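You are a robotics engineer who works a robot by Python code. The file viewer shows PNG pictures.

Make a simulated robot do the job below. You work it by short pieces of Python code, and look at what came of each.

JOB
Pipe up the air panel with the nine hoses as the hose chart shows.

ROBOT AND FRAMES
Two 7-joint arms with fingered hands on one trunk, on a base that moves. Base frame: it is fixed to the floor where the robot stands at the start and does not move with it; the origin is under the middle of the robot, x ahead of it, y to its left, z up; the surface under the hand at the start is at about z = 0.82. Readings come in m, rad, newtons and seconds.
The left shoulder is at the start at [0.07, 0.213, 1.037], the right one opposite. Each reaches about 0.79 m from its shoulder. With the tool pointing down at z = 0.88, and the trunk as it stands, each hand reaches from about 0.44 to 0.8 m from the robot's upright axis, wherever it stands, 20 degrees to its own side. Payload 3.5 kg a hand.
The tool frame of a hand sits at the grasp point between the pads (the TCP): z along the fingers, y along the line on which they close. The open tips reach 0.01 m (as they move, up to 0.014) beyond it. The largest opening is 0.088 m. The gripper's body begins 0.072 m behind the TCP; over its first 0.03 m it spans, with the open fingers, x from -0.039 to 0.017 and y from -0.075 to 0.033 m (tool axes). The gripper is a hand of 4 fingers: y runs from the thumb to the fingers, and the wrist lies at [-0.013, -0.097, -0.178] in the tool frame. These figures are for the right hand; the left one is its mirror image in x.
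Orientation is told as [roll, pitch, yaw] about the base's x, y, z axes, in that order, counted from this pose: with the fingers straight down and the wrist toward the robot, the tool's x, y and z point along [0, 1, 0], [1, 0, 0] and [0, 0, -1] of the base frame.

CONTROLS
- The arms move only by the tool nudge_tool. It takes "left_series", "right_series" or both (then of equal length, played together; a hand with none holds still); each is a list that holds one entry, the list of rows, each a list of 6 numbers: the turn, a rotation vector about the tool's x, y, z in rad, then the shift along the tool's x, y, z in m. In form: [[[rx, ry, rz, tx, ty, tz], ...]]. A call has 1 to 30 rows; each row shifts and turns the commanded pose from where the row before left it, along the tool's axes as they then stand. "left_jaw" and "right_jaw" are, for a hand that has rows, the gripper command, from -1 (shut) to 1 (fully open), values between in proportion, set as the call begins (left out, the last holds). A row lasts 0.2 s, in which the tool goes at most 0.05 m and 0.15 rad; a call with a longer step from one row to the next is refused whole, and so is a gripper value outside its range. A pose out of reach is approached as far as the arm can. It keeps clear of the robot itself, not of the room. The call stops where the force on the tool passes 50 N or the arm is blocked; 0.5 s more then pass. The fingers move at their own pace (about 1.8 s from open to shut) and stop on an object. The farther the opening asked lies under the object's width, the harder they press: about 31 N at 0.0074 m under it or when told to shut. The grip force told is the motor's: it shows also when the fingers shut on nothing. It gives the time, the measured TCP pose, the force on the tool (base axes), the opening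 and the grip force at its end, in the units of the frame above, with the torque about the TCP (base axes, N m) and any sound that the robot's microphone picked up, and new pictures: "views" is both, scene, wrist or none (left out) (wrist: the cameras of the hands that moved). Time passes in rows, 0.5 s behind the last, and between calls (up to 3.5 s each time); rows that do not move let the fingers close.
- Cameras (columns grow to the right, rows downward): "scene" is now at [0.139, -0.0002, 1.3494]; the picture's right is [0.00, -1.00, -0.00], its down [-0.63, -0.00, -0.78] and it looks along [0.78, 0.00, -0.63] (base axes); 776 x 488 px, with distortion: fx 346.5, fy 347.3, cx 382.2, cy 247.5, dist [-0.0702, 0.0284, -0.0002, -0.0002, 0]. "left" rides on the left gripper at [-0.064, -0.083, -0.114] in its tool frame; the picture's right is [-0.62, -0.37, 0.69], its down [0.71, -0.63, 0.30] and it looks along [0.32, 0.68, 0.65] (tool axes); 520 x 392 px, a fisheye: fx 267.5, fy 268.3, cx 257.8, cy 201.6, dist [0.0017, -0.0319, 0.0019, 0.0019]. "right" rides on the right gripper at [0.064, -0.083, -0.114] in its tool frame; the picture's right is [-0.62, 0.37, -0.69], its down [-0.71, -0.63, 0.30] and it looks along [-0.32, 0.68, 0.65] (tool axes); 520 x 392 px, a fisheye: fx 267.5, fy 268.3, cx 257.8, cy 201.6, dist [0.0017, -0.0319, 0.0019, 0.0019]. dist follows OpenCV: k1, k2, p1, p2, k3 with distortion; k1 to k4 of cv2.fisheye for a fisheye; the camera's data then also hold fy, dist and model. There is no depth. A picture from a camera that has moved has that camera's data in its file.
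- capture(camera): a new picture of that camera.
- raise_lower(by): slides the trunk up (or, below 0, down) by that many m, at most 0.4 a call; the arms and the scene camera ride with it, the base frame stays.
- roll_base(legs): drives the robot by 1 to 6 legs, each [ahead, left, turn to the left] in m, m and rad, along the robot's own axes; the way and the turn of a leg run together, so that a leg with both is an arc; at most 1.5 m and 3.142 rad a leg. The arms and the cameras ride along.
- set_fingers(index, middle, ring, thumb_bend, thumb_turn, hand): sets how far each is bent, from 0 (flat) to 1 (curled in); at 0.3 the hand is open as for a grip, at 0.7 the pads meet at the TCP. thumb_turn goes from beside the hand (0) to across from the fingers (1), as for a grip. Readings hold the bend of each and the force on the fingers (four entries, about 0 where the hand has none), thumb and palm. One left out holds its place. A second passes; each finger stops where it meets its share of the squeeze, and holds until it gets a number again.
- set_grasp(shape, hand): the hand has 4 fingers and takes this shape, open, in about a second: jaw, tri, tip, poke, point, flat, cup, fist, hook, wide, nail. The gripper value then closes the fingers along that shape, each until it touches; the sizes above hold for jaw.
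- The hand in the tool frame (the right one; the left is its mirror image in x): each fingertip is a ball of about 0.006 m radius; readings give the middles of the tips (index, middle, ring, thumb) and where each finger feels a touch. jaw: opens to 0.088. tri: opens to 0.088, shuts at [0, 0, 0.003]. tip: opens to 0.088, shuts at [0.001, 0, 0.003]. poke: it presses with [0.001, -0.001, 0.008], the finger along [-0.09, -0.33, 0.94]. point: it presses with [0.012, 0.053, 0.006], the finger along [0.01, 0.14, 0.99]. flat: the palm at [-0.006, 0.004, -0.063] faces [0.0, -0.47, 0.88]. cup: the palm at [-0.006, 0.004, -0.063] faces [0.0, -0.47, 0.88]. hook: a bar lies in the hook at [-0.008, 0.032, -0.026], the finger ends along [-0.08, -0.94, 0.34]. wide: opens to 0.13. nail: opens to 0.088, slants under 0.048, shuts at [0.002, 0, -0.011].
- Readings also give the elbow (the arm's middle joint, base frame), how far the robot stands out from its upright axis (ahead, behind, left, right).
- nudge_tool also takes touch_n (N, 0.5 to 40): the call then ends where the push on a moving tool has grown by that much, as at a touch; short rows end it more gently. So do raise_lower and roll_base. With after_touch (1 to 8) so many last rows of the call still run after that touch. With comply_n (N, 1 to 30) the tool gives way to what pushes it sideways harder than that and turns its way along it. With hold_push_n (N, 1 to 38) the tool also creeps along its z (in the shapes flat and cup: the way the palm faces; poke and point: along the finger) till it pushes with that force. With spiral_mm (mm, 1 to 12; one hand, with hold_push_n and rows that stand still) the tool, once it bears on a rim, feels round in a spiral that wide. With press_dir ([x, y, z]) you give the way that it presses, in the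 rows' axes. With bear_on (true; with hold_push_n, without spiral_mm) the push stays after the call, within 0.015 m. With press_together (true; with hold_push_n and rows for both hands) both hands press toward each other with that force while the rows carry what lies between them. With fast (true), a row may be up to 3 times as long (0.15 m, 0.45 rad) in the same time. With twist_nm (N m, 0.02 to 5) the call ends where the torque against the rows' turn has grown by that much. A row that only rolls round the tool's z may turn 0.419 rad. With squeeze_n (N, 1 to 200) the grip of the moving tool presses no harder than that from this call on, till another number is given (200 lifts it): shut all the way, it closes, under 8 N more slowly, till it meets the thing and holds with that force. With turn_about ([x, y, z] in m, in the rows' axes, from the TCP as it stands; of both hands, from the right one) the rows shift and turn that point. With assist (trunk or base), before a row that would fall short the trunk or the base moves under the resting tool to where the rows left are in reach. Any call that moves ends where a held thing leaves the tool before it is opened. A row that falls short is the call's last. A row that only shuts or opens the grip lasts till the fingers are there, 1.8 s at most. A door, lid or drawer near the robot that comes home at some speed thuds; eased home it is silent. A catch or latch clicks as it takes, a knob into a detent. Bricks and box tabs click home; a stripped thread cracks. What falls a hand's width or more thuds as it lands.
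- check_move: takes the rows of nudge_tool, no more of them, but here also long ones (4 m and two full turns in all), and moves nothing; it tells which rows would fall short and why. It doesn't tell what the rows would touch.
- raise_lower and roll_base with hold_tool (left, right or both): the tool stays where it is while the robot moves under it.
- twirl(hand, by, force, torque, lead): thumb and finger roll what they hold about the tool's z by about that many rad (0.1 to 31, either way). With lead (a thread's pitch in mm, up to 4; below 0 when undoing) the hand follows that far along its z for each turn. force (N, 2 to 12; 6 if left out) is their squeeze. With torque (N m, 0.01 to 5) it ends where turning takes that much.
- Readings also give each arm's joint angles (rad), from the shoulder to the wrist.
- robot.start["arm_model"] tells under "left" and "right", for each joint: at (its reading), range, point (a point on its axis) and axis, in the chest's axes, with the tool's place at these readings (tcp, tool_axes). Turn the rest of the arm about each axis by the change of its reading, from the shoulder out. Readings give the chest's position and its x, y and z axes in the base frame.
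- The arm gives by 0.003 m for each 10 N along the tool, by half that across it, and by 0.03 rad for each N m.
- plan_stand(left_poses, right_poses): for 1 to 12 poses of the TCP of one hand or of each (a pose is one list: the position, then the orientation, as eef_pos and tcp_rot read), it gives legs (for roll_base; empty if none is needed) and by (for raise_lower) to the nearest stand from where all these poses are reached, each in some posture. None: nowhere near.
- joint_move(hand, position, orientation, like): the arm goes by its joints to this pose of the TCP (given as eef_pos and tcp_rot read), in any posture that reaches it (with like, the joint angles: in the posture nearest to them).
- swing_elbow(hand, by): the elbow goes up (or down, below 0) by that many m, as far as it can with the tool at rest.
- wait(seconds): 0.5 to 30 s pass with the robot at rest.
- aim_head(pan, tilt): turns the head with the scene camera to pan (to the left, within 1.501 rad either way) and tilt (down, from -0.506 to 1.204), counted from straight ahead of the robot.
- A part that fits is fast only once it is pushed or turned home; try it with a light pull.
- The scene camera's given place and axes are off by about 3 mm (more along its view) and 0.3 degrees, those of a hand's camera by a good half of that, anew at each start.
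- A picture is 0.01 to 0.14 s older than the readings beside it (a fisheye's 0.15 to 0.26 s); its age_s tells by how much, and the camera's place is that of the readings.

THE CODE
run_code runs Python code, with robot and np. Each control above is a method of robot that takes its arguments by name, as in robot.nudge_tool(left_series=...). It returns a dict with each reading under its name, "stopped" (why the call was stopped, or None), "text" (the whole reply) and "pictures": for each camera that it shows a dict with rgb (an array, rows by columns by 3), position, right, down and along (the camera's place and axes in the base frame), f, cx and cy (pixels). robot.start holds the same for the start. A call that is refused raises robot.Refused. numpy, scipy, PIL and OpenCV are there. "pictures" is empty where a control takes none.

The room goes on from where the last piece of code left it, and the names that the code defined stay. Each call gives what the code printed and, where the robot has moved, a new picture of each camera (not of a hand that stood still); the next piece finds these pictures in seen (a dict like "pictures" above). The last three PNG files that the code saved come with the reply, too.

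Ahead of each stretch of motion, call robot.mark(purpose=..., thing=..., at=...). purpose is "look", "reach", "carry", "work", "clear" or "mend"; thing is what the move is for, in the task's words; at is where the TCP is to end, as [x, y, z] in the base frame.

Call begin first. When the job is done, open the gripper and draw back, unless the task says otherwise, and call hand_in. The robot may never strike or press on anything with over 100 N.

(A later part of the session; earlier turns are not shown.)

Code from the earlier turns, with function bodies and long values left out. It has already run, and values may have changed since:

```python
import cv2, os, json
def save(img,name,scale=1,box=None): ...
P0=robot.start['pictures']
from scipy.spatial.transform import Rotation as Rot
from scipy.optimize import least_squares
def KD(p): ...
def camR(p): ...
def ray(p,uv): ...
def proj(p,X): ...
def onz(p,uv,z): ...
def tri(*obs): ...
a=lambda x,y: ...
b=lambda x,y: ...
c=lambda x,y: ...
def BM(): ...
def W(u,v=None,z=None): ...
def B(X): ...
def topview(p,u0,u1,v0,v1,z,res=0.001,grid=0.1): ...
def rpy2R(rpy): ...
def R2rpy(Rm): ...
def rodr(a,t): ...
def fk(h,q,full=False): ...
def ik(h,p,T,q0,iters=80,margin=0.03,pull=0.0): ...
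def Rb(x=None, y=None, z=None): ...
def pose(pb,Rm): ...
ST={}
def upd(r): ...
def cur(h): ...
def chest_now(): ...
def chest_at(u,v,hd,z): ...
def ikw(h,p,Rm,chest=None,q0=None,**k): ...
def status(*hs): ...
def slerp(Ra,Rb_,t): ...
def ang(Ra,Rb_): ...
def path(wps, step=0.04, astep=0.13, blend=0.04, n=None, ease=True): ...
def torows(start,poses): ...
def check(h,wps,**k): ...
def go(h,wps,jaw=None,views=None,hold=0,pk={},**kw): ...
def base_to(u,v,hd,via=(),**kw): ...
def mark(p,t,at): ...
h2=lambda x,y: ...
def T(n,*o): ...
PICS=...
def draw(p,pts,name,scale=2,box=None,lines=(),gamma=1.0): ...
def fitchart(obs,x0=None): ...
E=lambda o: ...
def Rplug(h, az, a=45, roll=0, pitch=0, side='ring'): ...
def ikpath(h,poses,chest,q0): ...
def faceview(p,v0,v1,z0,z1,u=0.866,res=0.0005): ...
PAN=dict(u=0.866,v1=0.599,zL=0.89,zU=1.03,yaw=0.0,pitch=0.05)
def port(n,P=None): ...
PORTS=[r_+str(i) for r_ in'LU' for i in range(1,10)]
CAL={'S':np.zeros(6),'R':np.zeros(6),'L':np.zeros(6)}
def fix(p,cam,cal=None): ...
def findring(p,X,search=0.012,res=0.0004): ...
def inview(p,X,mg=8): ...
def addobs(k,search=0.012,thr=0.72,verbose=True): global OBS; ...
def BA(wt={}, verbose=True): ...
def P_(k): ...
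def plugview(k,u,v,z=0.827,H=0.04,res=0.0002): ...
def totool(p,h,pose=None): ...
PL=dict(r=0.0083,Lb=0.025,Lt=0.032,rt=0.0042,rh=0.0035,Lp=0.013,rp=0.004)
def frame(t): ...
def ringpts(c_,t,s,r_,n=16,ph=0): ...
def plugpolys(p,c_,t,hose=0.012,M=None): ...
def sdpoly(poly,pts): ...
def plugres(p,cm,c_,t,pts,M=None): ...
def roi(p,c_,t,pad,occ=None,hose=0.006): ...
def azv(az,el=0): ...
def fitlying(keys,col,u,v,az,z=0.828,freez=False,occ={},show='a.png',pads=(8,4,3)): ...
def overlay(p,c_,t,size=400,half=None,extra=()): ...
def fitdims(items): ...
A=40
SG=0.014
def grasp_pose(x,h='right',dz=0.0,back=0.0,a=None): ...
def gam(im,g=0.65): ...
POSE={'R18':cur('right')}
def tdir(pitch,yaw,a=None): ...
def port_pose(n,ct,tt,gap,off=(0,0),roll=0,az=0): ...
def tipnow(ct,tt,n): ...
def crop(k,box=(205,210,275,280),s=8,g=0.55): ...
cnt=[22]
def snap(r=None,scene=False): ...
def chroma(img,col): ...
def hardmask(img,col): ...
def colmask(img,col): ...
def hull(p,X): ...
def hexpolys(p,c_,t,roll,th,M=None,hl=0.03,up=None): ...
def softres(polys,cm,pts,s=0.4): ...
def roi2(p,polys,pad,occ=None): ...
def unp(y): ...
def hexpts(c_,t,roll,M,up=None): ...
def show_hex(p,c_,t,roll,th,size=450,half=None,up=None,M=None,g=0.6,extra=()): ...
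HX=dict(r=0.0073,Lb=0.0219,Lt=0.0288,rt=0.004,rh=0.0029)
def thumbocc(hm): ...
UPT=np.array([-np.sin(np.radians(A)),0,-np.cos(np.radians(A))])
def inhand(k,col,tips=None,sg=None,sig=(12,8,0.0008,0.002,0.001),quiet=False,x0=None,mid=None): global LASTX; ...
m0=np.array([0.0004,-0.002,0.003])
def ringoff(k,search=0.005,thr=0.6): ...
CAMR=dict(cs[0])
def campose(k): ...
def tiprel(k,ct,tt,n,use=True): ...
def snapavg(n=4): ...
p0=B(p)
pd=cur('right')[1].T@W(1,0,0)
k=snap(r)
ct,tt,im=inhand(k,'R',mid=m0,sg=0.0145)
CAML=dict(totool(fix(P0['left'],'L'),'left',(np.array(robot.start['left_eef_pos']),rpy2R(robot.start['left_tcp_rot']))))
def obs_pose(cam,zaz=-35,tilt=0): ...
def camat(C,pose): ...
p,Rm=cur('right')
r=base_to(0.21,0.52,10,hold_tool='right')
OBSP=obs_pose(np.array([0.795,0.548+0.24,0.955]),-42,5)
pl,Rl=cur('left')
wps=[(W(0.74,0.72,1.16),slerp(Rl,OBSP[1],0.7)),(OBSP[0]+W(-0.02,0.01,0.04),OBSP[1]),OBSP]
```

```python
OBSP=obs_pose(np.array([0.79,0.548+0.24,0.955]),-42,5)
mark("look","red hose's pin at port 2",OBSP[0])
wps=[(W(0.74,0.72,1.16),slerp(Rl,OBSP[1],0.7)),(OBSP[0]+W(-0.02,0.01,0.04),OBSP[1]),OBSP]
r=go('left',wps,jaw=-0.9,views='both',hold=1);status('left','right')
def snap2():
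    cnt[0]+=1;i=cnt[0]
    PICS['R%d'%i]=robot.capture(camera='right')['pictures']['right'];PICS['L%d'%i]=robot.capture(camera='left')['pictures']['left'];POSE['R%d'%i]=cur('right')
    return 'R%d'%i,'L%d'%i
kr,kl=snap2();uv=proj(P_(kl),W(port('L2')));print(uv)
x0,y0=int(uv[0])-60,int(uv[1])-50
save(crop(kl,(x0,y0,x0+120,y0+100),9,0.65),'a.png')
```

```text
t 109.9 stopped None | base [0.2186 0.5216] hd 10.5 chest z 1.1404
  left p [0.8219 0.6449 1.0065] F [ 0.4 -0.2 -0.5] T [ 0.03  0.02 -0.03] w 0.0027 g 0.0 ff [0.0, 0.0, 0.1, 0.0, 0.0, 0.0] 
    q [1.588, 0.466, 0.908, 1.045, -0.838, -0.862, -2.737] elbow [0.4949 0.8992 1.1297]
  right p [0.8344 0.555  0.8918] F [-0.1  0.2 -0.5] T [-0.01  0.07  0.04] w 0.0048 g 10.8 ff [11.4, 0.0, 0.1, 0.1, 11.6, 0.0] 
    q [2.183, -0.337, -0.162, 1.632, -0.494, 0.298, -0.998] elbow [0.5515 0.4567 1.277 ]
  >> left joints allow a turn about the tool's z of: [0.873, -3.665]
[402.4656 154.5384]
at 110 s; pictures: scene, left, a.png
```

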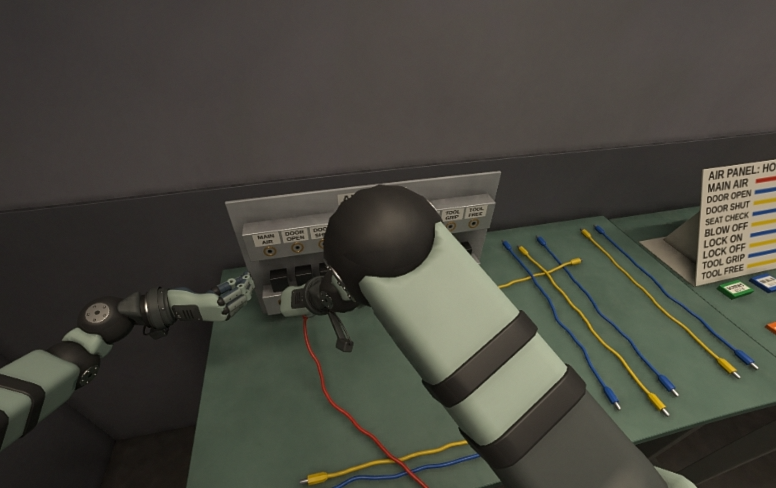

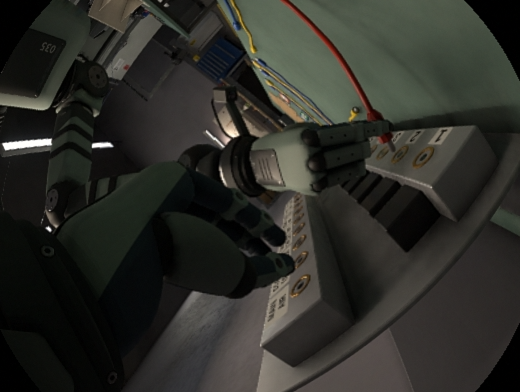

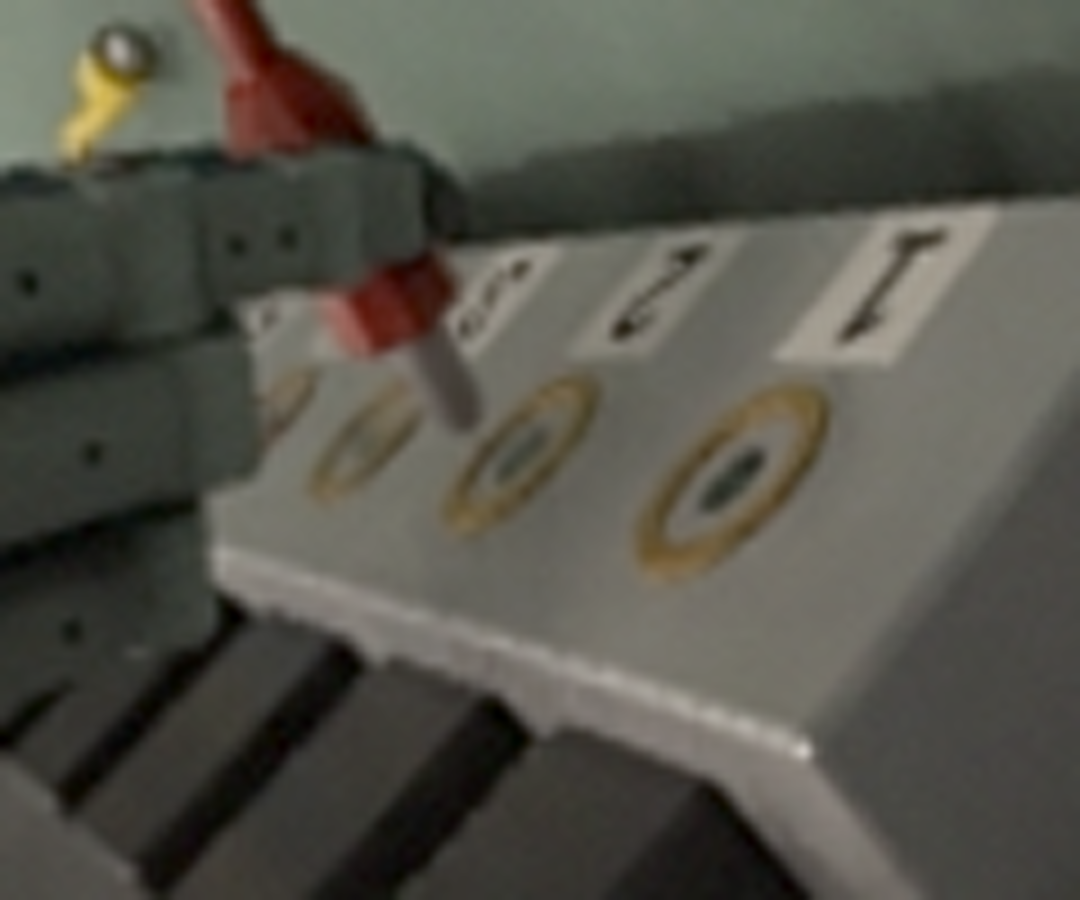

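```python
def refcam(k,thr=0.6,verbose=True,maxd=0.42):
    p=P_(k);ob=[]
    for n in PORTS:
        X=port(n)
        if not inview(p,W(X),15): continue
        d=B(p['position'])-X;dist=np.linalg.norm(d)
        if -d[0]/dist<0.18 or dist>maxd: continue
        Y,s=findring(p,X,0.004+0.0015*dist/-d[0])
        if s>thr: ob.append((n,proj(p,W(Y)),s))
    if not ob:
        if verbose: print(k,'no rings')
        return p
    X=W(np.array([port(o[0]) for o in ob]));uv=np.array([o[1] for o in ob])
    g=lambda x:fix(p,'x',{'x':x})
    f=lambda x:np.r_[(proj(g(x),X)-uv).ravel()/0.25,x[:3]/0.002,x[3:]/0.0008]
    s=least_squares(f,np.zeros(6),x_scale=0.001,loss='soft_l1')
    if verbose: print(k,[o[0] for o in ob],'corr',np.round(s.x*1000,1),'res',np.round(np.abs(s.fun[:-6]).max()*0.25,2))
    return g(s.x)
def fingerocc(p,pose,tips):
    m=np.zeros(p['rgb'].shape[:2],np.uint8);tp,tR=pose;a0=np.array(tips[0])
    for q0,q1,r_ in[(a0,a0+[0,0.02,-0.012],0.0085),(a0+[0,0.02,-0.012],a0+[0,0.035,-0.05],0.0095),(np.array([-0.008,0.03,-0.018]),np.array([-0.008,0.03,-0.05]),0.0095),(np.array([-0.022,0.03,-0.022]),np.array([-0.022,0.03,-0.05]),0.0095)]:
        for s in np.linspace(0,1,12):
            X=tp+tR@(q0+(q1-q0)*s);uv=proj(p,X);rp=r_/np.linalg.norm(X-p['position'])*p['f']
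            cv2.circle(m,tuple(np.round(uv*16).astype(int).tolist()),int(rp*16),1,-1,8,4)
    return m
def fit2(kr,kl,col,n=None,tips=None,x0=None,show='a.png',sg=None):
    pr,pl=refcam(kr),refcam(kl);tips=np.array(tips if tips is not None else ST['right_fingertips']);sg=sg or SG
    tR=camR(pr)@camR(CAMR).T;tp=np.array(pr['position'])-tR@CAMR['position'];mid=(tips[0]+tips[3])/2;up=tR@UPT
    cmr,cml=colmask(pr['rgb'],col),colmask(pl['rgb'],col)
    ocr=thumbocc(hardmask(pr['rgb'],col));ocl=fingerocc(pl,(tp,tR),tips)&(cml<0.5)
    def geo(x):
        t=tdir(x[0],x[1]);w=np.cross([0,1.,0],t);w/=np.linalg.norm(w)
        return tp+tR@(mid+np.array([0,x[2],0])+w*x[3]+t*x[4]),tR@t,x[5],tR@tdir(x[0]+x[6],x[1]+x[7])
    def geol(x):
        c_,t,ro,th=geo(x);return c_+camR(pl)[:,:2]@x[8:10],t,ro,th
    if x0 is None:
        inhand(kr,col,tips=tips,sg=sg,quiet=True);x0=np.r_[LASTX,0,0]
    x=np.array(x0,float)
    for pad in(5,3,3):
        a_=roi2(pr,hexpolys(pr,*geo(x),hl=0.008,up=up),pad,ocr);b_=roi2(pl,hexpolys(pl,*geol(x),hl=0.008,up=up),pad,ocl)
        f=lambda x:np.r_[softres(hexpolys(pr,*geo(x),up=up),cmr,a_)/0.3,softres(hexpolys(pl,*geol(x),up=up),cml,b_)/0.25,x[0]/20,x[1]/12,x[2]/0.001,(x[3]-0.001)/0.0025,(x[4]-sg)/0.003,x[5]/8,x[6]/8,x[7]/8,x[8:10]/0.0004]
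        s=least_squares(f,x,x_scale=[3,3,.001,.001,.001,5,5,5,.001,.001],max_nfev=25);x=s.x
    c_,t,ro,th=geo(x);cl=geol(x)[0]
    print('pitch %.1f yaw %.1f dy %.1f dw %.1f s %.1f roll %.0f hose %.0f %.0f'%(x[0],x[1],*(x[2:5]*1000),*x[5:8]),'gapL',np.round(x[8:]*1000,1),'cost %.0f'%s.cost)
    d=B(t);e=None;ex=[[],[]]
    if n:
        e=B((c_+cl)/2+t*PL['Lp'])-port(n);print('tip rel',n,np.round(e*1000,1),'az %.1f el %.1f'%(np.degrees(np.arctan2(d[1],d[0])),np.degrees(np.arcsin(d[2]))))
        ex=[[proj(q,ringpts(W(port(n)),W(1,0,0),0,0.0035))] for q in(pr,pl)]
    if show: save(np.hstack([show_hex(pr,c_,t,ro,th,size=600,half=36,up=up,extra=ex[0]),show_hex(pl,cl,t,ro,th,size=600,half=36,up=up,extra=ex[1])]),show)
    global FX;FX=x
    return dict(ct=tR.T@(c_-tp),tt=tR.T@t,e=e,t=d,tool=(tp,tR),c=B(c_))
F=fit2(kr,kl,'R','L2');inhand(kr,'R');print(ST['right_fingertips'])
```

```text
R27 ['L3'] corr [ 0.4  0.6 -0.3  0.9 -0.3  0.3] res 0.04
L27 ['L1', 'U1', 'U2'] corr [-1.3  0.7  0.4  1.4  0.8 -2.8] res 0.34
pitch -17.4 yaw -2.3 dy 0.1 dw 0.3 s 13.3 roll -8 hose -8 2 gapL [0.2 0.7] cost 205
tip rel L2 [-8.4 -0.9  2.5] az -13.9 el 11.1
R27 pitch -13.4 yaw 2.1 dy 0.0 dw 0.2 s 12.5 roll -6 hose 5 10 cost 26 sd [1.7 1.8] tip [-21.1  -0.4  14.9]
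[[0.0015, 0.0086, 0.0045], [-0.007, -0.0019, -0.0487], [-0.0219, -0.0029, -0.0555], [0.0018, -0.0114, 0.0022]]
at 110 s; pictures: a.png
```

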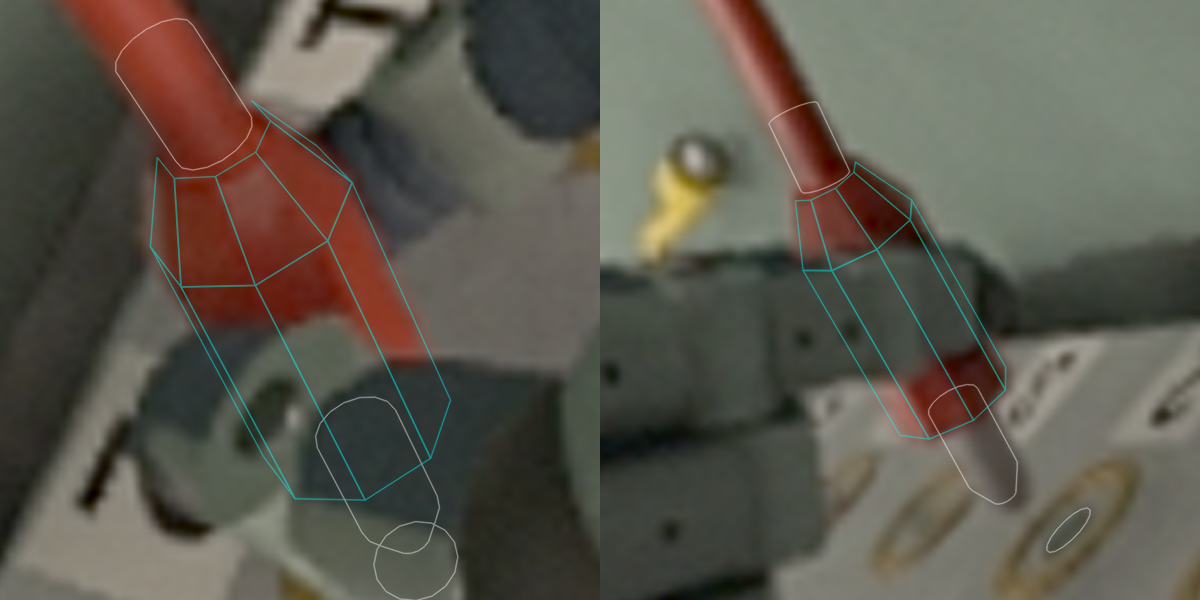

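```python
pl=refcam(kl);cml=colmask(pl['rgb'],'R');ocl=fingerocc(pl,F['tool'],np.array(ST['right_fingertips']))
bx=(350,95,420,170);x0,y0,x1,y1=bx
Z=lambda m:cv2.resize(np.dstack([np.uint8(m[y0:y1,x0:x1]*255)]*3),None,fx=7,fy=7,interpolation=cv2.INTER_NEAREST)
save(np.hstack([cv2.resize(gam(pl['rgb'][y0:y1,x0:x1]),None,fx=7,fy=7,interpolation=cv2.INTER_NEAREST),Z(cml),Z(ocl)]),'a.png')
save(gam(faceview(P_(kl),0.42,0.64,0.85,1.06,u=PAN['u'],res=0.0003)),'b.png')
```

```text
L27 ['L1', 'U1', 'U2'] corr [-1.3  0.7  0.4  1.4  0.8 -2.8] res 0.34
at 110 s; pictures: a.png, b.png
```

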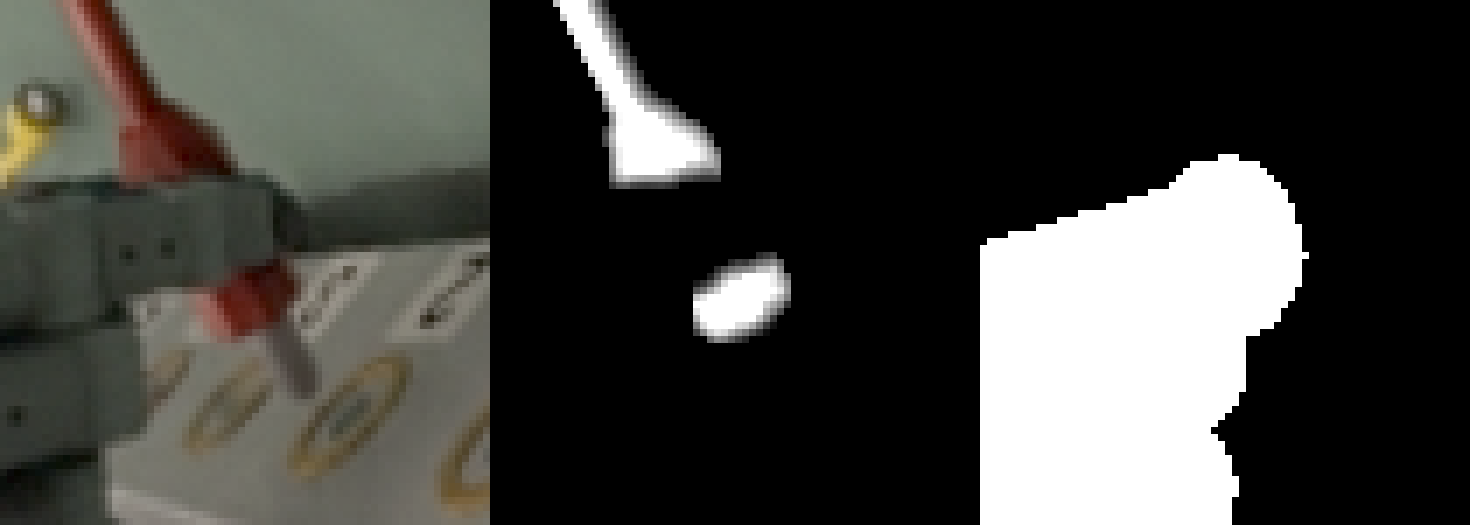

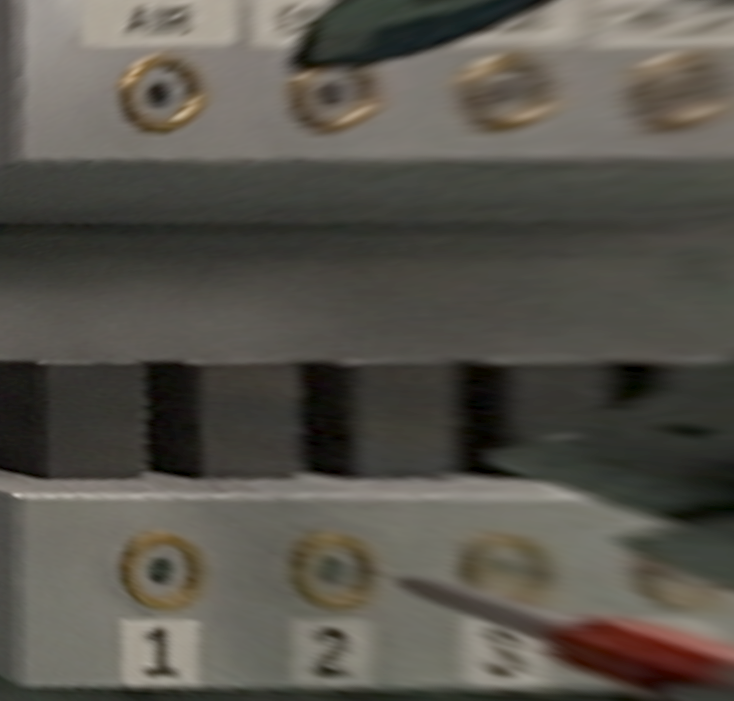

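```python
def refcam(k,thr=0.6,verbose=True,maxd=0.42):
    p0=P_(k);p=p0;x=np.zeros(6);g=lambda x:fix(p0,'x',{'x':x});info=None
    for it in range(2):
        ob=[]
        for n in PORTS:
            X=port(n)
            if not inview(p,W(X),15): continue
            d=B(p['position'])-X;dist=np.linalg.norm(d)
            if -d[0]/dist<0.2 or dist>maxd: continue
            Y,s=findring(p,X,(0.003+0.0035*dist/-d[0]) if it==0 else (0.002+0.001*dist/-d[0]))
            if s>thr+(0.05 if it==0 else 0): ob.append((n,proj(p,W(Y)),s))
        if not ob: continue
        X=W(np.array([port(o[0]) for o in ob]));uv=np.array([o[1] for o in ob]);wt=np.array([0.2 if o[2]>0.75 else 0.4 for o in ob])[:,None]
        f=lambda x:np.r_[((proj(g(x),X)-uv)/wt).ravel(),x[:3]/0.003,x[3:]/0.001]
        s=least_squares(f,x,x_scale=0.001,loss='soft_l1');x=s.x;p=g(x)
        info=([o[0] for o in ob],'corr',np.round(x*1000,1),'res',np.round(np.abs(proj(p,X)-uv).max(),2))
    if verbose: print(k,*(info or['no rings']))
    return p
def stripocc(p,cm,c_,t):
    a0,a1=proj(p,c_-t*HX['Lt']),proj(p,c_);ax=(a1-a0);Ln=np.linalg.norm(ax);ax/=Ln;lat=np.array([ax[1],-ax[0]])
    Wd=HX['r']/np.linalg.norm(c_-p['position'])*p['f']
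    ls=np.linspace(-Wd*1.3,Wd*1.3,21);ss=np.arange(0,Ln*1.25,0.25)
    Gp=a0+ls[:,None,None]*lat+ss[None,:,None]*ax
    V=cv2.remap(cm,Gp[...,0].astype(np.float32),Gp[...,1].astype(np.float32),cv2.INTER_LINEAR)>0.5
    e0=[];e1=[]
    for l,v in zip(ls,V):
        d=np.diff(v.astype(int));dn=np.nonzero(d<0)[0];up=np.nonzero(d>0)[0]
        if len(dn)==0: continue
        up=up[up>dn[0]]
        if len(up) and ss[dn[0]]<0.75*Ln: e0.append((l,ss[dn[0]]));e1.append((l,ss[up[0]]))
    yy,xx=np.mgrid[:cm.shape[0],:cm.shape[1]];Lc=(xx-a0[0])*lat[0]+(yy-a0[1])*lat[1];Sc=(xx-a0[0])*ax[0]+(yy-a0[1])*ax[1]
    if len(e0)<5: return ((Sc>0.25*Ln)&(Sc<0.85*Ln)&(cm<0.5)).astype(np.uint8)
    e0=np.array(e0)[1:-1];e1=np.array(e1)[1:-1];f0=np.polyfit(*e0.T,1);f1=np.polyfit(*e1.T,1)
    return ((Sc>np.polyval(f0,Lc)-1.0)&(Sc<np.polyval(f1,Lc)+1.0)).astype(np.uint8)
def fit2(kr,kl,col,n=None,tips=None,x0=None,show='a.png',sg=None,pin=None):
    pr,pl=refcam(kr),refcam(kl);tips=np.array(tips if tips is not None else ST['right_fingertips']);sg=sg or SG
    tR=camR(pr)@camR(CAMR).T;tp=np.array(pr['position'])-tR@CAMR['position'];mid=(tips[0]+tips[3])/2;up=tR@UPT
    cmr,cml=colmask(pr['rgb'],col),colmask(pl['rgb'],col)
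    ocr=thumbocc(hardmask(pr['rgb'],col))
    def geo(x):
        t=tdir(x[0],x[1]);w=np.cross([0,1.,0],t);w/=np.linalg.norm(w)
        return tp+tR@(mid+np.array([0,x[2],0])+w*x[3]+t*x[4]),tR@t,x[5],tR@tdir(x[0]+x[6],x[1]+x[7])
    def geol(x):
        c_,t,ro,th=geo(x);return c_+camR(pl)[:,:2]@x[8:10],t,ro,th
    if x0 is None:
        inhand(kr,col,tips=tips,sg=sg,quiet=True);x0=np.r_[LASTX,0,0]
    x=np.array(x0,float)
    for pad in(5,3,3):
        ocl=stripocc(pl,cml,*geol(x)[:2])
        a_=roi2(pr,hexpolys(pr,*geo(x),hl=0.008,up=up),pad,ocr);b_=roi2(pl,hexpolys(pl,*geol(x),hl=0.008,up=up),pad,ocl)
        def f(x):
            gl=geol(x)
            return np.r_[softres(hexpolys(pr,*geo(x),up=up),cmr,a_)/0.35,softres(hexpolys(pl,*gl,up=up),cml,b_)/0.2,x[0]/20,x[1]/12,x[2]/0.001,(x[3]-0.001)/0.0025,(x[4]-sg)/0.003,x[5]/8,x[6]/8,x[7]/8,x[8:10]/0.0004,
                         (proj(pl,gl[0]+gl[1]*PL['Lp'])-pin)/0.3 if pin is not None else []]
        s=least_squares(f,x,x_scale=[3,3,.001,.001,.001,5,5,5,.001,.001],max_nfev=25);x=s.x
    c_,t,ro,th=geo(x);cl=geol(x)[0]
    print('pitch %.1f yaw %.1f dy %.1f dw %.1f s %.1f roll %.0f hose %.0f %.0f'%(x[0],x[1],*(x[2:5]*1000),*x[5:8]),'gapL',np.round(x[8:]*1000,1),'cost %.0f'%s.cost)
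    d=B(t);e=None;ex=[[],[]]
    if n:
        e=B((c_+cl)/2+t*PL['Lp'])-port(n);print('tip rel',n,np.round(e*1000,1),'az %.1f el %.1f'%(np.degrees(np.arctan2(d[1],d[0])),np.degrees(np.arcsin(d[2]))))
        ex=[[proj(q,ringpts(W(port(n)),W(1,0,0),0,0.0035))] for q in(pr,pl)]
    if show: save(np.hstack([show_hex(pr,c_,t,ro,th,size=600,half=36,up=up,extra=ex[0]),show_hex(pl,cl,t,ro,th,size=600,half=36,up=up,extra=ex[1])]),show)
    global FX;FX=x
    return dict(ct=tR.T@(c_-tp),tt=tR.T@t,e=e,t=d,tool=(tp,tR),c=B(c_),pl=pl,cl=cl,tw=t)
F=fit2(kr,kl,'R','L2')
```

```text
R27 ['L3'] corr [ 0.5  1.  -0.5  0.9 -0.3  0.3] res 0.02
L27 ['L1', 'L2', 'U1', 'U2', 'U3'] corr [-1.1  1.9  0.4  1.2  0.8 -2.7] res 0.46
pitch -16.4 yaw -1.5 dy 0.4 dw 0.6 s 13.3 roll -12 hose -10 -0 gapL [0.1 0.7] cost 127
tip rel L2 [-8.1 -0.3  1.9] az -13.1 el 10.2
at 110 s; pictures: a.png
```

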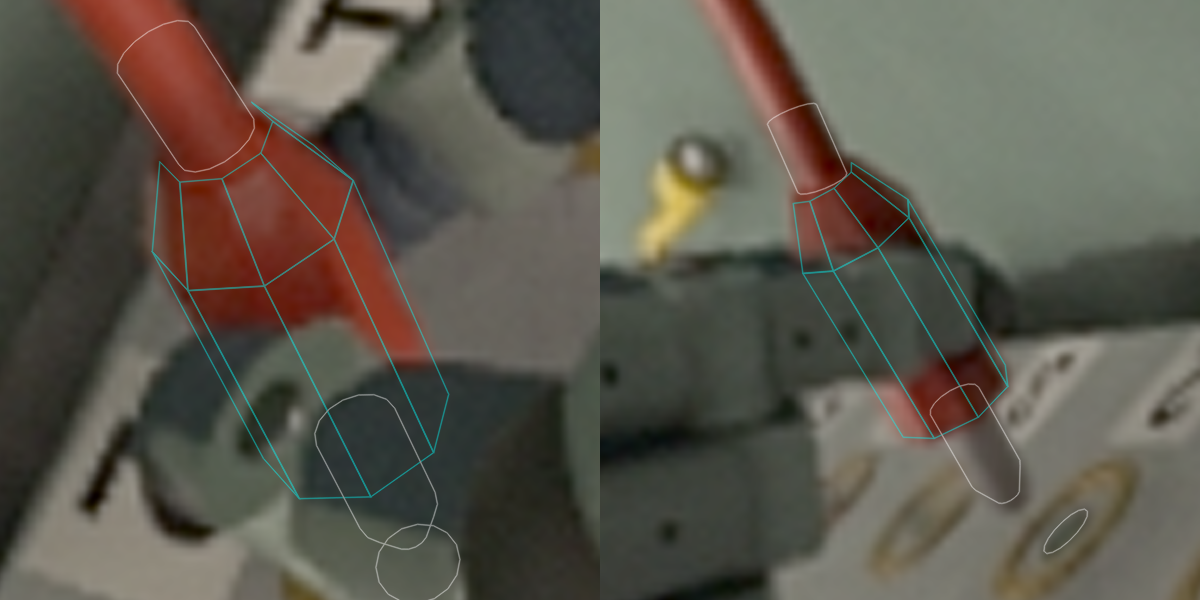

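```python
PL.update(Lp=0.014,rp=0.0028)
def aligned(F,n,gap,gain=1.0,off=(0,0)):
    tp,tR=F['tool'];d=tR@F['tt'];e=W(1,0,0);ax=np.cross(d,e)
    Rm=Rot.from_rotvec(gain*ax/max(np.linalg.norm(ax),1e-9)*np.arcsin(np.linalg.norm(ax))).as_matrix()@tR
    return W(port(n)+[-gap,off[0],off[1]])-Rm@(F['ct']+F['tt']*PL['Lp']),Rm
def gorel(start,wps,pk={},hold=0,h='right',**kw):
    rows=torows(start,path([start]+list(wps),**pk))+[[0.]*6]*hold
    return upd(robot.nudge_tool(**{h+'_series':[rows]},**kw))
mark("work","red hose into port 2",cur('right')[0]+W(0.02,0,0))
r=gorel(F['tool'],[aligned(F,'L2',0.005)],pk=dict(step=0.006,astep=0.08),hold=1);status('right')
kr,kl=snap2();F=fit2(kr,kl,'R','L2')
```

```text
t 111.6 stopped None | base [0.2186 0.5216] hd 10.5 chest z 1.1392
  right p [0.8346 0.547  0.894 ] F [ 0.   0.  -0.8] T [-0.01 -0.01  0.  ] w 0.0041 g 10.7 ff [11.1, 0.0, 0.1, 0.1, 11.3, 0.0] 
    q [2.11, -0.15, -0.173, 1.403, -0.716, -0.093, -1.157] elbow [0.5766 0.4086 1.2688]
  >> right joints allow a turn about the tool's z of: [2.618, -1.92]
R28 ['L3'] corr [ 1.3  0.2  0.1  0.1 -1.   0.5] res 0.02
L28 ['L1', 'L2', 'U1', 'U2', 'U3'] corr [-0.8  1.5  0.3  0.1  0.9 -2.2] res 0.12
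pitch -17.6 yaw -7.5 dy 0.4 dw 0.2 s 14.2 roll -10 hose -10 -6 gapL [0.2 0.2] cost 98
tip rel L2 [-5.2 -5.5  1.2] az -6.0 el 1.2
at 112 s; pictures: scene, right, a.png
```

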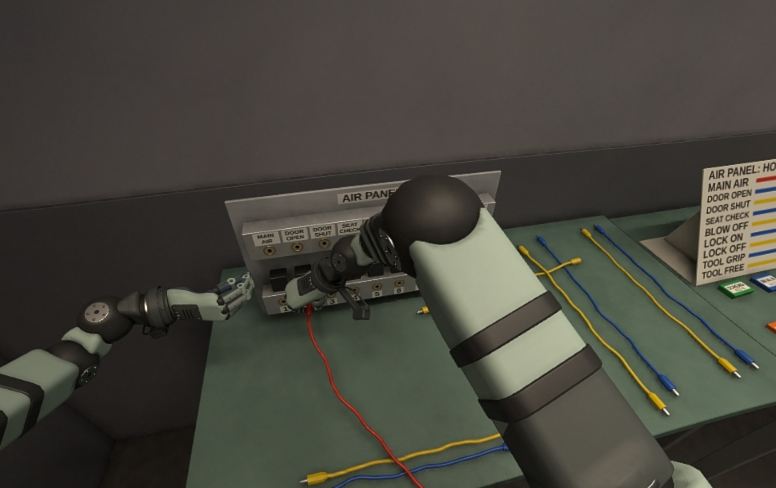

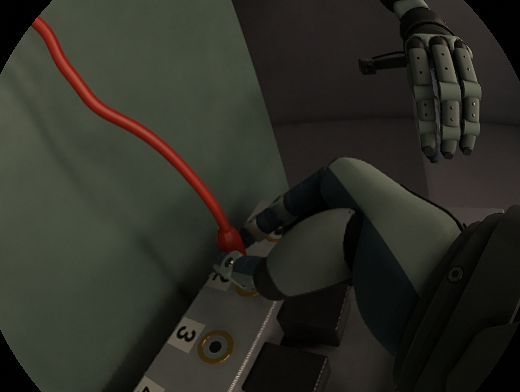

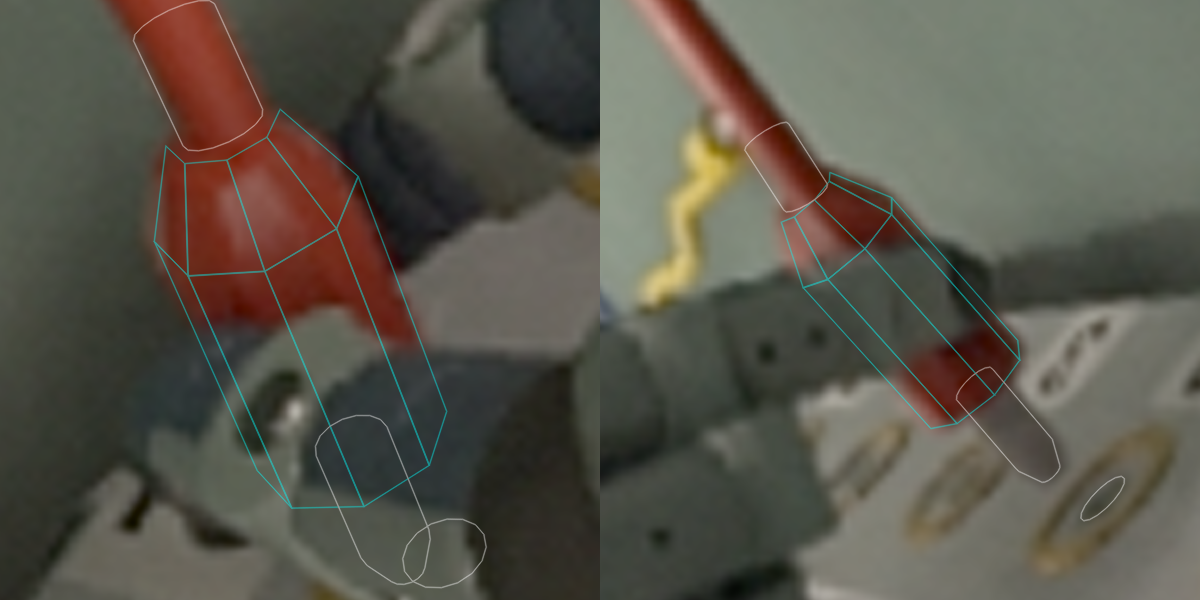

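```python
def hardmask(img,col):
    f=cv2.GaussianBlur(img.astype(np.float32),(0,0),0.6);Rr,G,Bb=f[...,0],f[...,1],f[...,2];s=Rr+G+Bb+10
    if col=='R': return ((Rr-G)/s>0.11)&((G-Bb)<0.6*(Rr-G))
    if col=='Y': return (np.minimum(Rr,G*1.25)-Bb)/s>0.27
    return (Bb-Rr)/s>0.2
for kk in(('R27','L27'),('R28','L28')):
    for r_ in(0.0073,0.0076):
        HX['r']=r_;F=fit2(*kk,'R','L2',show='a.png' if kk[0]=='R27' else 'b.png')
```

```text
R27 ['L3'] corr [ 0.5  1.  -0.5  0.9 -0.3  0.3] res 0.02
L27 ['L1', 'L2', 'U1', 'U2', 'U3'] corr [-1.1  1.9  0.4  1.2  0.8 -2.7] res 0.46
pitch -17.2 yaw -0.4 dy 2.2 dw 0.1 s 13.3 roll -9 hose -7 -1 gapL [0.2 1.3] cost 99
tip rel L2 [-7.3  0.3  2.5] az -12.0 el 11.0
R27 ['L3'] corr [ 0.5  1.  -0.5  0.9 -0.3  0.3] res 0.02
L27 ['L1', 'L2', 'U1', 'U2', 'U3'] corr [-1.1  1.9  0.4  1.2  0.8 -2.7] res 0.46
pitch -17.0 yaw -1.1 dy 1.9 dw -0.0 s 13.5 roll -4 hose -7 -0 gapL [0.3 1. ] cost 96
tip rel L2 [-7.3 -0.4  2.4] az -12.7 el 10.7
R28 ['L3'] corr [ 1.3  0.2  0.1  0.1 -1.   0.5] res 0.02
L28 ['L1', 'L2', 'U1', 'U2', 'U3'] corr [-0.8  1.5  0.3  0.1  0.9 -2.2] res 0.12
pitch -17.9 yaw -6.4 dy 0.7 dw 0.4 s 13.8 roll -10 hose -9 -8 gapL [0.3 0.8] cost 102
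tip rel L2 [-5.3 -4.6  1.4] az -4.9 el 1.5
R28 ['L3'] corr [ 1.3  0.2  0.1  0.1 -1.   0.5] res 0.02
L28 ['L1', 'L2', 'U1', 'U2', 'U3'] corr [-0.8  1.5  0.3  0.1  0.9 -2.2] res 0.12
pitch -17.2 yaw -7.4 dy 0.4 dw 0.4 s 14.0 roll -9 hose -11 -7 gapL [0.2 0.6] cost 96
tip rel L2 [-5.3 -5.4  1. ] az -5.9 el 0.8
at 112 s; pictures: a.png, b.png
```

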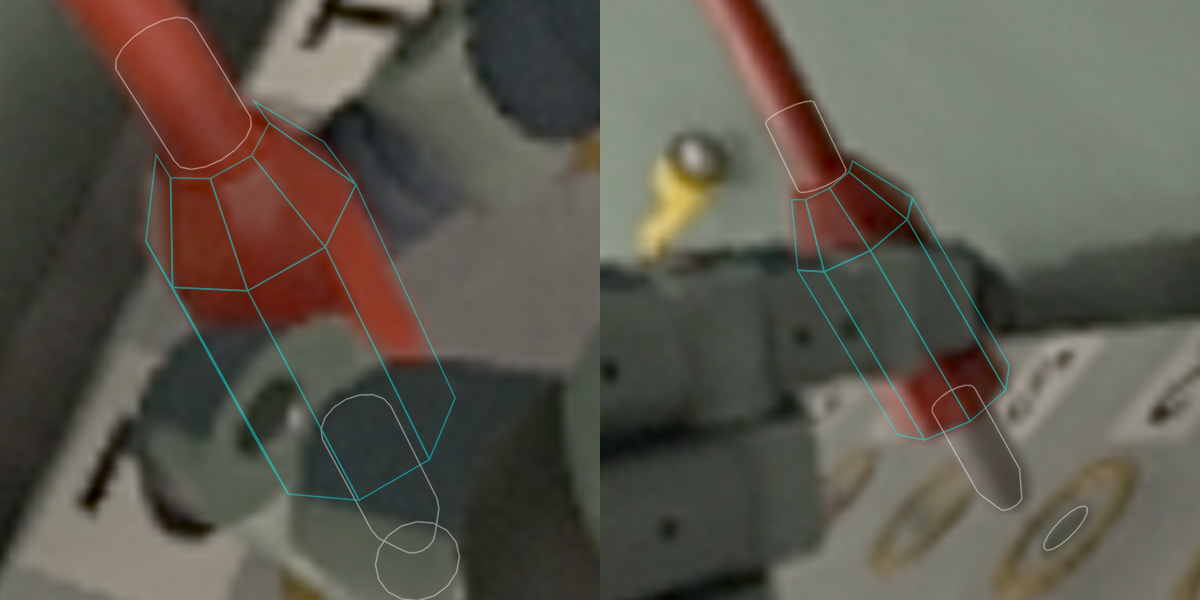

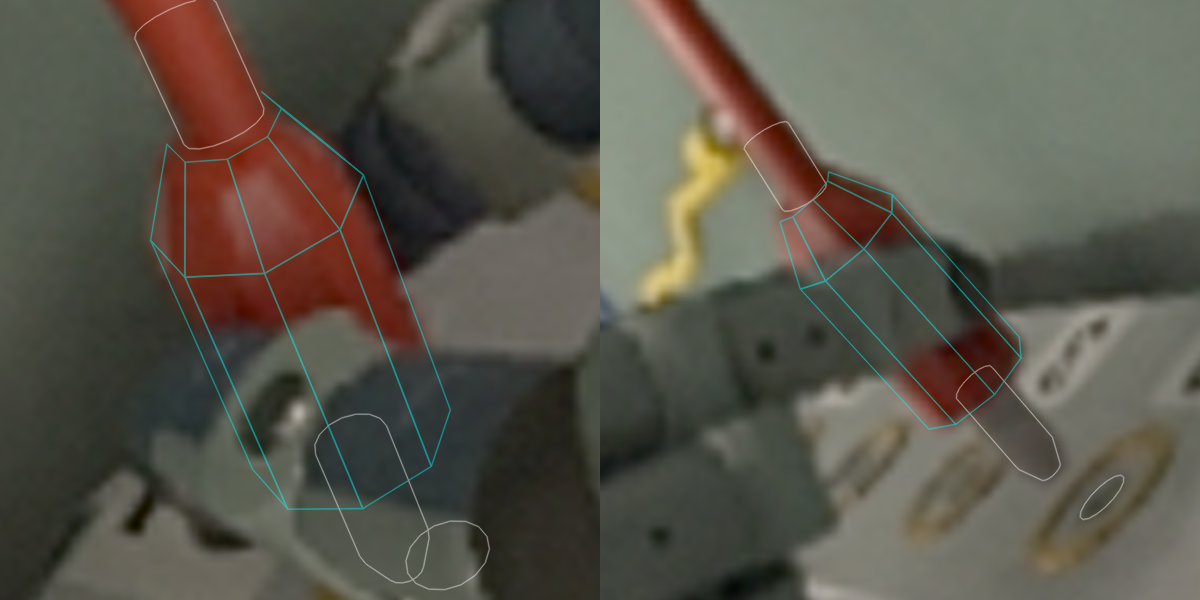

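```python
HX['r']=0.0075
r=gorel(F['tool'],[aligned(F,'L2',0.003)],pk=dict(step=0.006,astep=0.08),hold=2);status('right')
kr,kl=snap2();F=fit2(kr,kl,'R','L2')
```

```text
t 116.7 stopped None | base [0.2186 0.5216] hd 10.5 chest z 1.1392
  right p [0.8373 0.5506 0.892 ] F [-0.1  0.3  0.1] T [ 0.   -0.01 -0.01] w 0.0048 g 10.6 ff [11.7, 0.0, 0.0, 0.0, 11.8, 0.1] 
    q [2.063, -0.122, -0.178, 1.311, -0.782, -0.176, -1.208] elbow [0.5865 0.3997 1.2511]
  >> right joints allow a turn about the tool's z of: [2.793, -1.92]
R29 ['L3'] corr [ 1.2  0.9 -0.3  0.8 -0.8  0.6] res 0.02
L29 ['L1', 'L2', 'U1', 'U2', 'U3', 'U4'] corr [-0.9  1.5  0.4  0.1  0.8 -2.1] res 0.16
pitch -20.8 yaw 2.1 dy 0.3 dw 0.7 s 13.8 roll 8 hose -8 1 gapL [0.1 1. ] cost 92
tip rel L2 [-2.   6.6  0.2] az 9.5 el 3.5
at 117 s; pictures: scene, right, a.png
```

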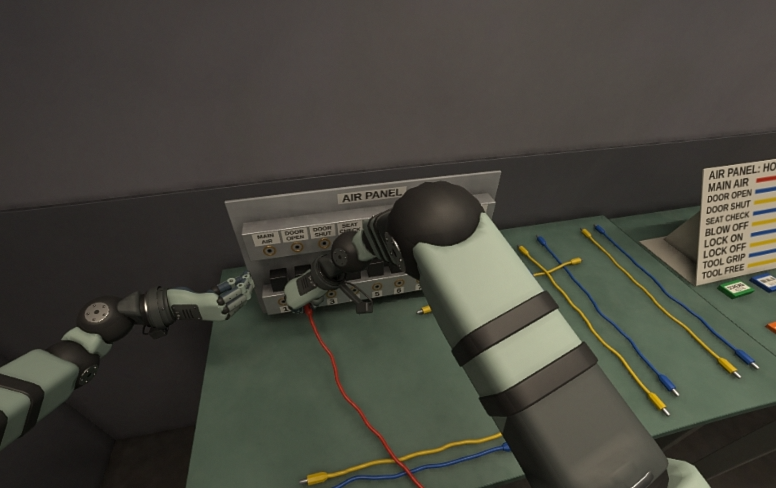

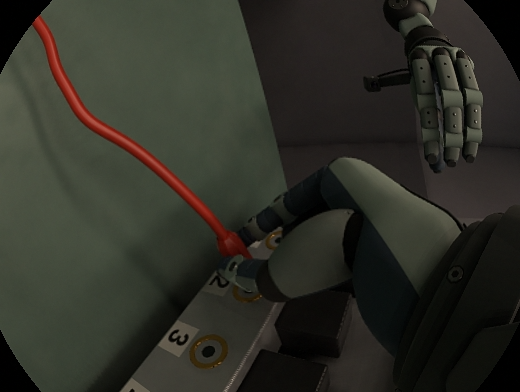

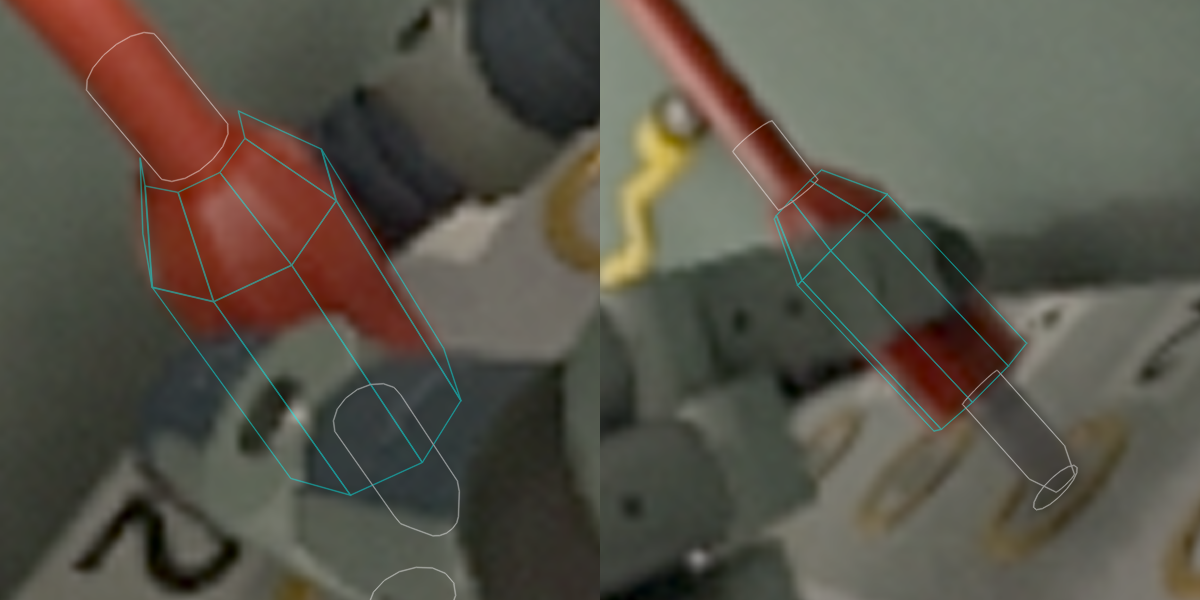

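```python
r=gorel(F['tool'],[aligned(F,'L2',0.004,gain=0.85)],pk=dict(step=0.006,astep=0.08),hold=8);status('right')
kr,kl=snap2();F=fit2(kr,kl,'R','L2')
```

```text
t 123.3 stopped None | base [0.2186 0.5216] hd 10.5 chest z 1.1392
  right p [0.836  0.5475 0.8943] F [-0.  -1.  -0.7] T [-0.02  0.03  0.  ] w 0.006 g 10.8 ff [11.4, 0.1, 0.1, 0.1, 11.4, 0.0] 
    q [2.094, -0.133, -0.157, 1.347, -0.712, -0.168, -1.084] elbow [0.5791 0.4012 1.2608]
  >> right joints allow a turn about the tool's z of: [2.094, -1.222]
R30 ['L3'] corr [ 0.4  0.7 -0.3  0.6 -0.2  0.2] res 0.01
L30 ['L1', 'L2', 'U1', 'U2', 'U3', 'U4'] corr [-1.1  1.9  0.6  0.1  1.  -2.2] res 0.18
pitch -27.7 yaw -2.4 dy 0.8 dw 1.1 s 13.7 roll 4 hose -9 -1 gapL [0.3 1.3] cost 90
tip rel L2 [-4.2 -1.2  5.2] az -2.3 el 7.4
at 124 s; pictures: scene, right, a.png
```

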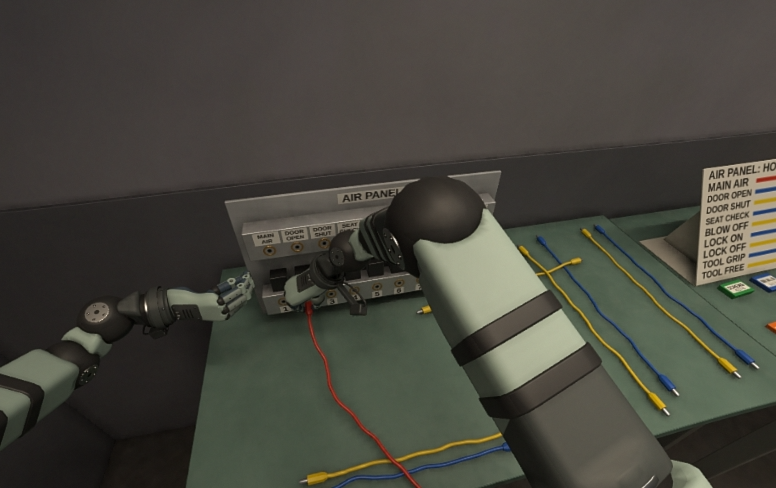

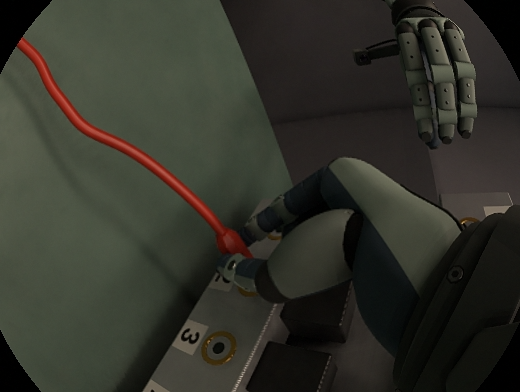

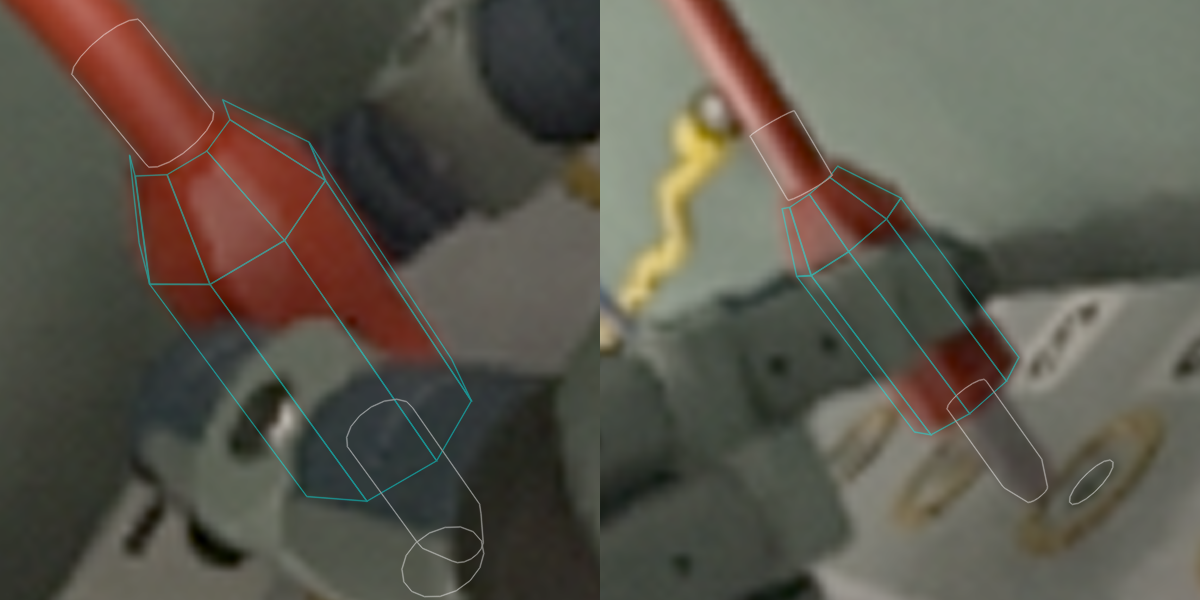

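```python
def nominal(a): 
    t=tdir(a-A,0);return dict(ct=np.array([0.0008,-0.0015,0.0033])+t*0.0138,tt=t)
def insert(n,col,tries=3,tol=0.0025,atol=7,depth=0.005,touch=4):
    global F
    for i in range(tries):
        kr,kl=snap2();F=fit2(kr,kl,col,n,show='a.png' if i==0 else 'b.png');e=F['e'];an=np.degrees(np.arccos(F['t'][0]))
        if np.abs(e[1:]).max()>0.02 or an>35: print('implausible');return False
        if np.hypot(*e[1:])<tol and an<atol:
            g=min(-e[0],0.002);w1=aligned(F,n,max(g,0.0015),gain=0,off=(0,-0.0003));w2=(w1[0]+W(max(g,0.0015)+depth,0,0),w1[1])
            rows=torows(F['tool'],[w1]+path([w1,w2],step=0.0025,ease=False))
            r=upd(robot.nudge_tool(right_series=[rows],touch_n=touch));status('right');return True
        if i==tries-1: return False
        r=gorel(F['tool'],[aligned(F,n,0.004,gain=0.85 if an>atol*0.7 else 0,off=(0,-0.0005))],pk=dict(step=0.008,astep=0.1),hold=1);print('t',ST['time'])
mark("mend","red hose's plug",W(0.815,0.548,0.83))
Rn=Rplug('right',0,45)
r=go('right',[(W(0.818,0.549,0.865),Rn),(W(0.818,0.549,0.842),Rn)],pk=dict(step=0.02));status('right')
r=go('right',[(W(0.818,0.549,0.8285),Rn)],pk=dict(step=0.004,ease=False),touch_n=6,views='wrist');status('right');print(ST['right_fingertips'])
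k=snap(r);ct,tt,im=inhand(k,'R');save(im,'a.png')
```

```text
t 125.7 stopped None | base [0.2186 0.5216] hd 10.5 chest z 1.141
  right p [0.8194 0.5493 0.8437] F [ 2.2 -0.   0.3] T [-0.03 -0.02  0.01] w 0.0062 g 10.9 ff [11.6, 0.0, 0.0, 0.0, 11.7, 0.0] 
    q [2.012, -0.194, -0.113, 1.682, -0.62, 0.559, -1.527] elbow [0.5819 0.4217 1.2371]
  >> right joints allow a turn about the tool's z of: [3.665, -0.698]
STOPPED stopped in row 4 (right hand): the force on the tool changed by as much as was asked; the commanded pose now lies on the row's line, as far along as the tool got
t 127.3 stopped stopped in row 4 (right hand): the force on the tool changed by as much as was asked; the commanded pose now lies on the row's line, as far along as the tool got | base [0.2186 0.5216] hd 10.5 chest z 1.141
  right p [0.8169 0.55   0.8325] F [ 0.2 -0.7  2.2] T [0.   0.05 0.04] w 0.0038 g 17.9 ff [18.3, 0.0, 0.0, 0.0, 19.0, 0.1] 
    q [1.972, -0.187, -0.12, 1.663, -0.644, 0.579, -1.553] elbow [0.591  0.4211 1.2278]
  >> right joints allow a turn about the tool's z of: [3.84, -0.698]
  >> stopped in row 4 (right hand): the force on the tool changed by as much as was asked; the commanded pose now lies on the row's line, as far along as the tool got
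[[0.0018, 0.0086, 0.0036], [-0.007, -0.0019, -0.0487], [-0.0219, -0.0029, -0.0555], [-0.0007, -0.0096, 0.0015]]
R31 pitch -7.2 yaw 11.3 dy -0.1 dw 0.3 s 12.6 roll -12 hose 14 -1 cost 24 sd [0.7 0.9] tip [-21.2   4.6  16.9]
at 127 s; pictures: scene, right, a.png
```

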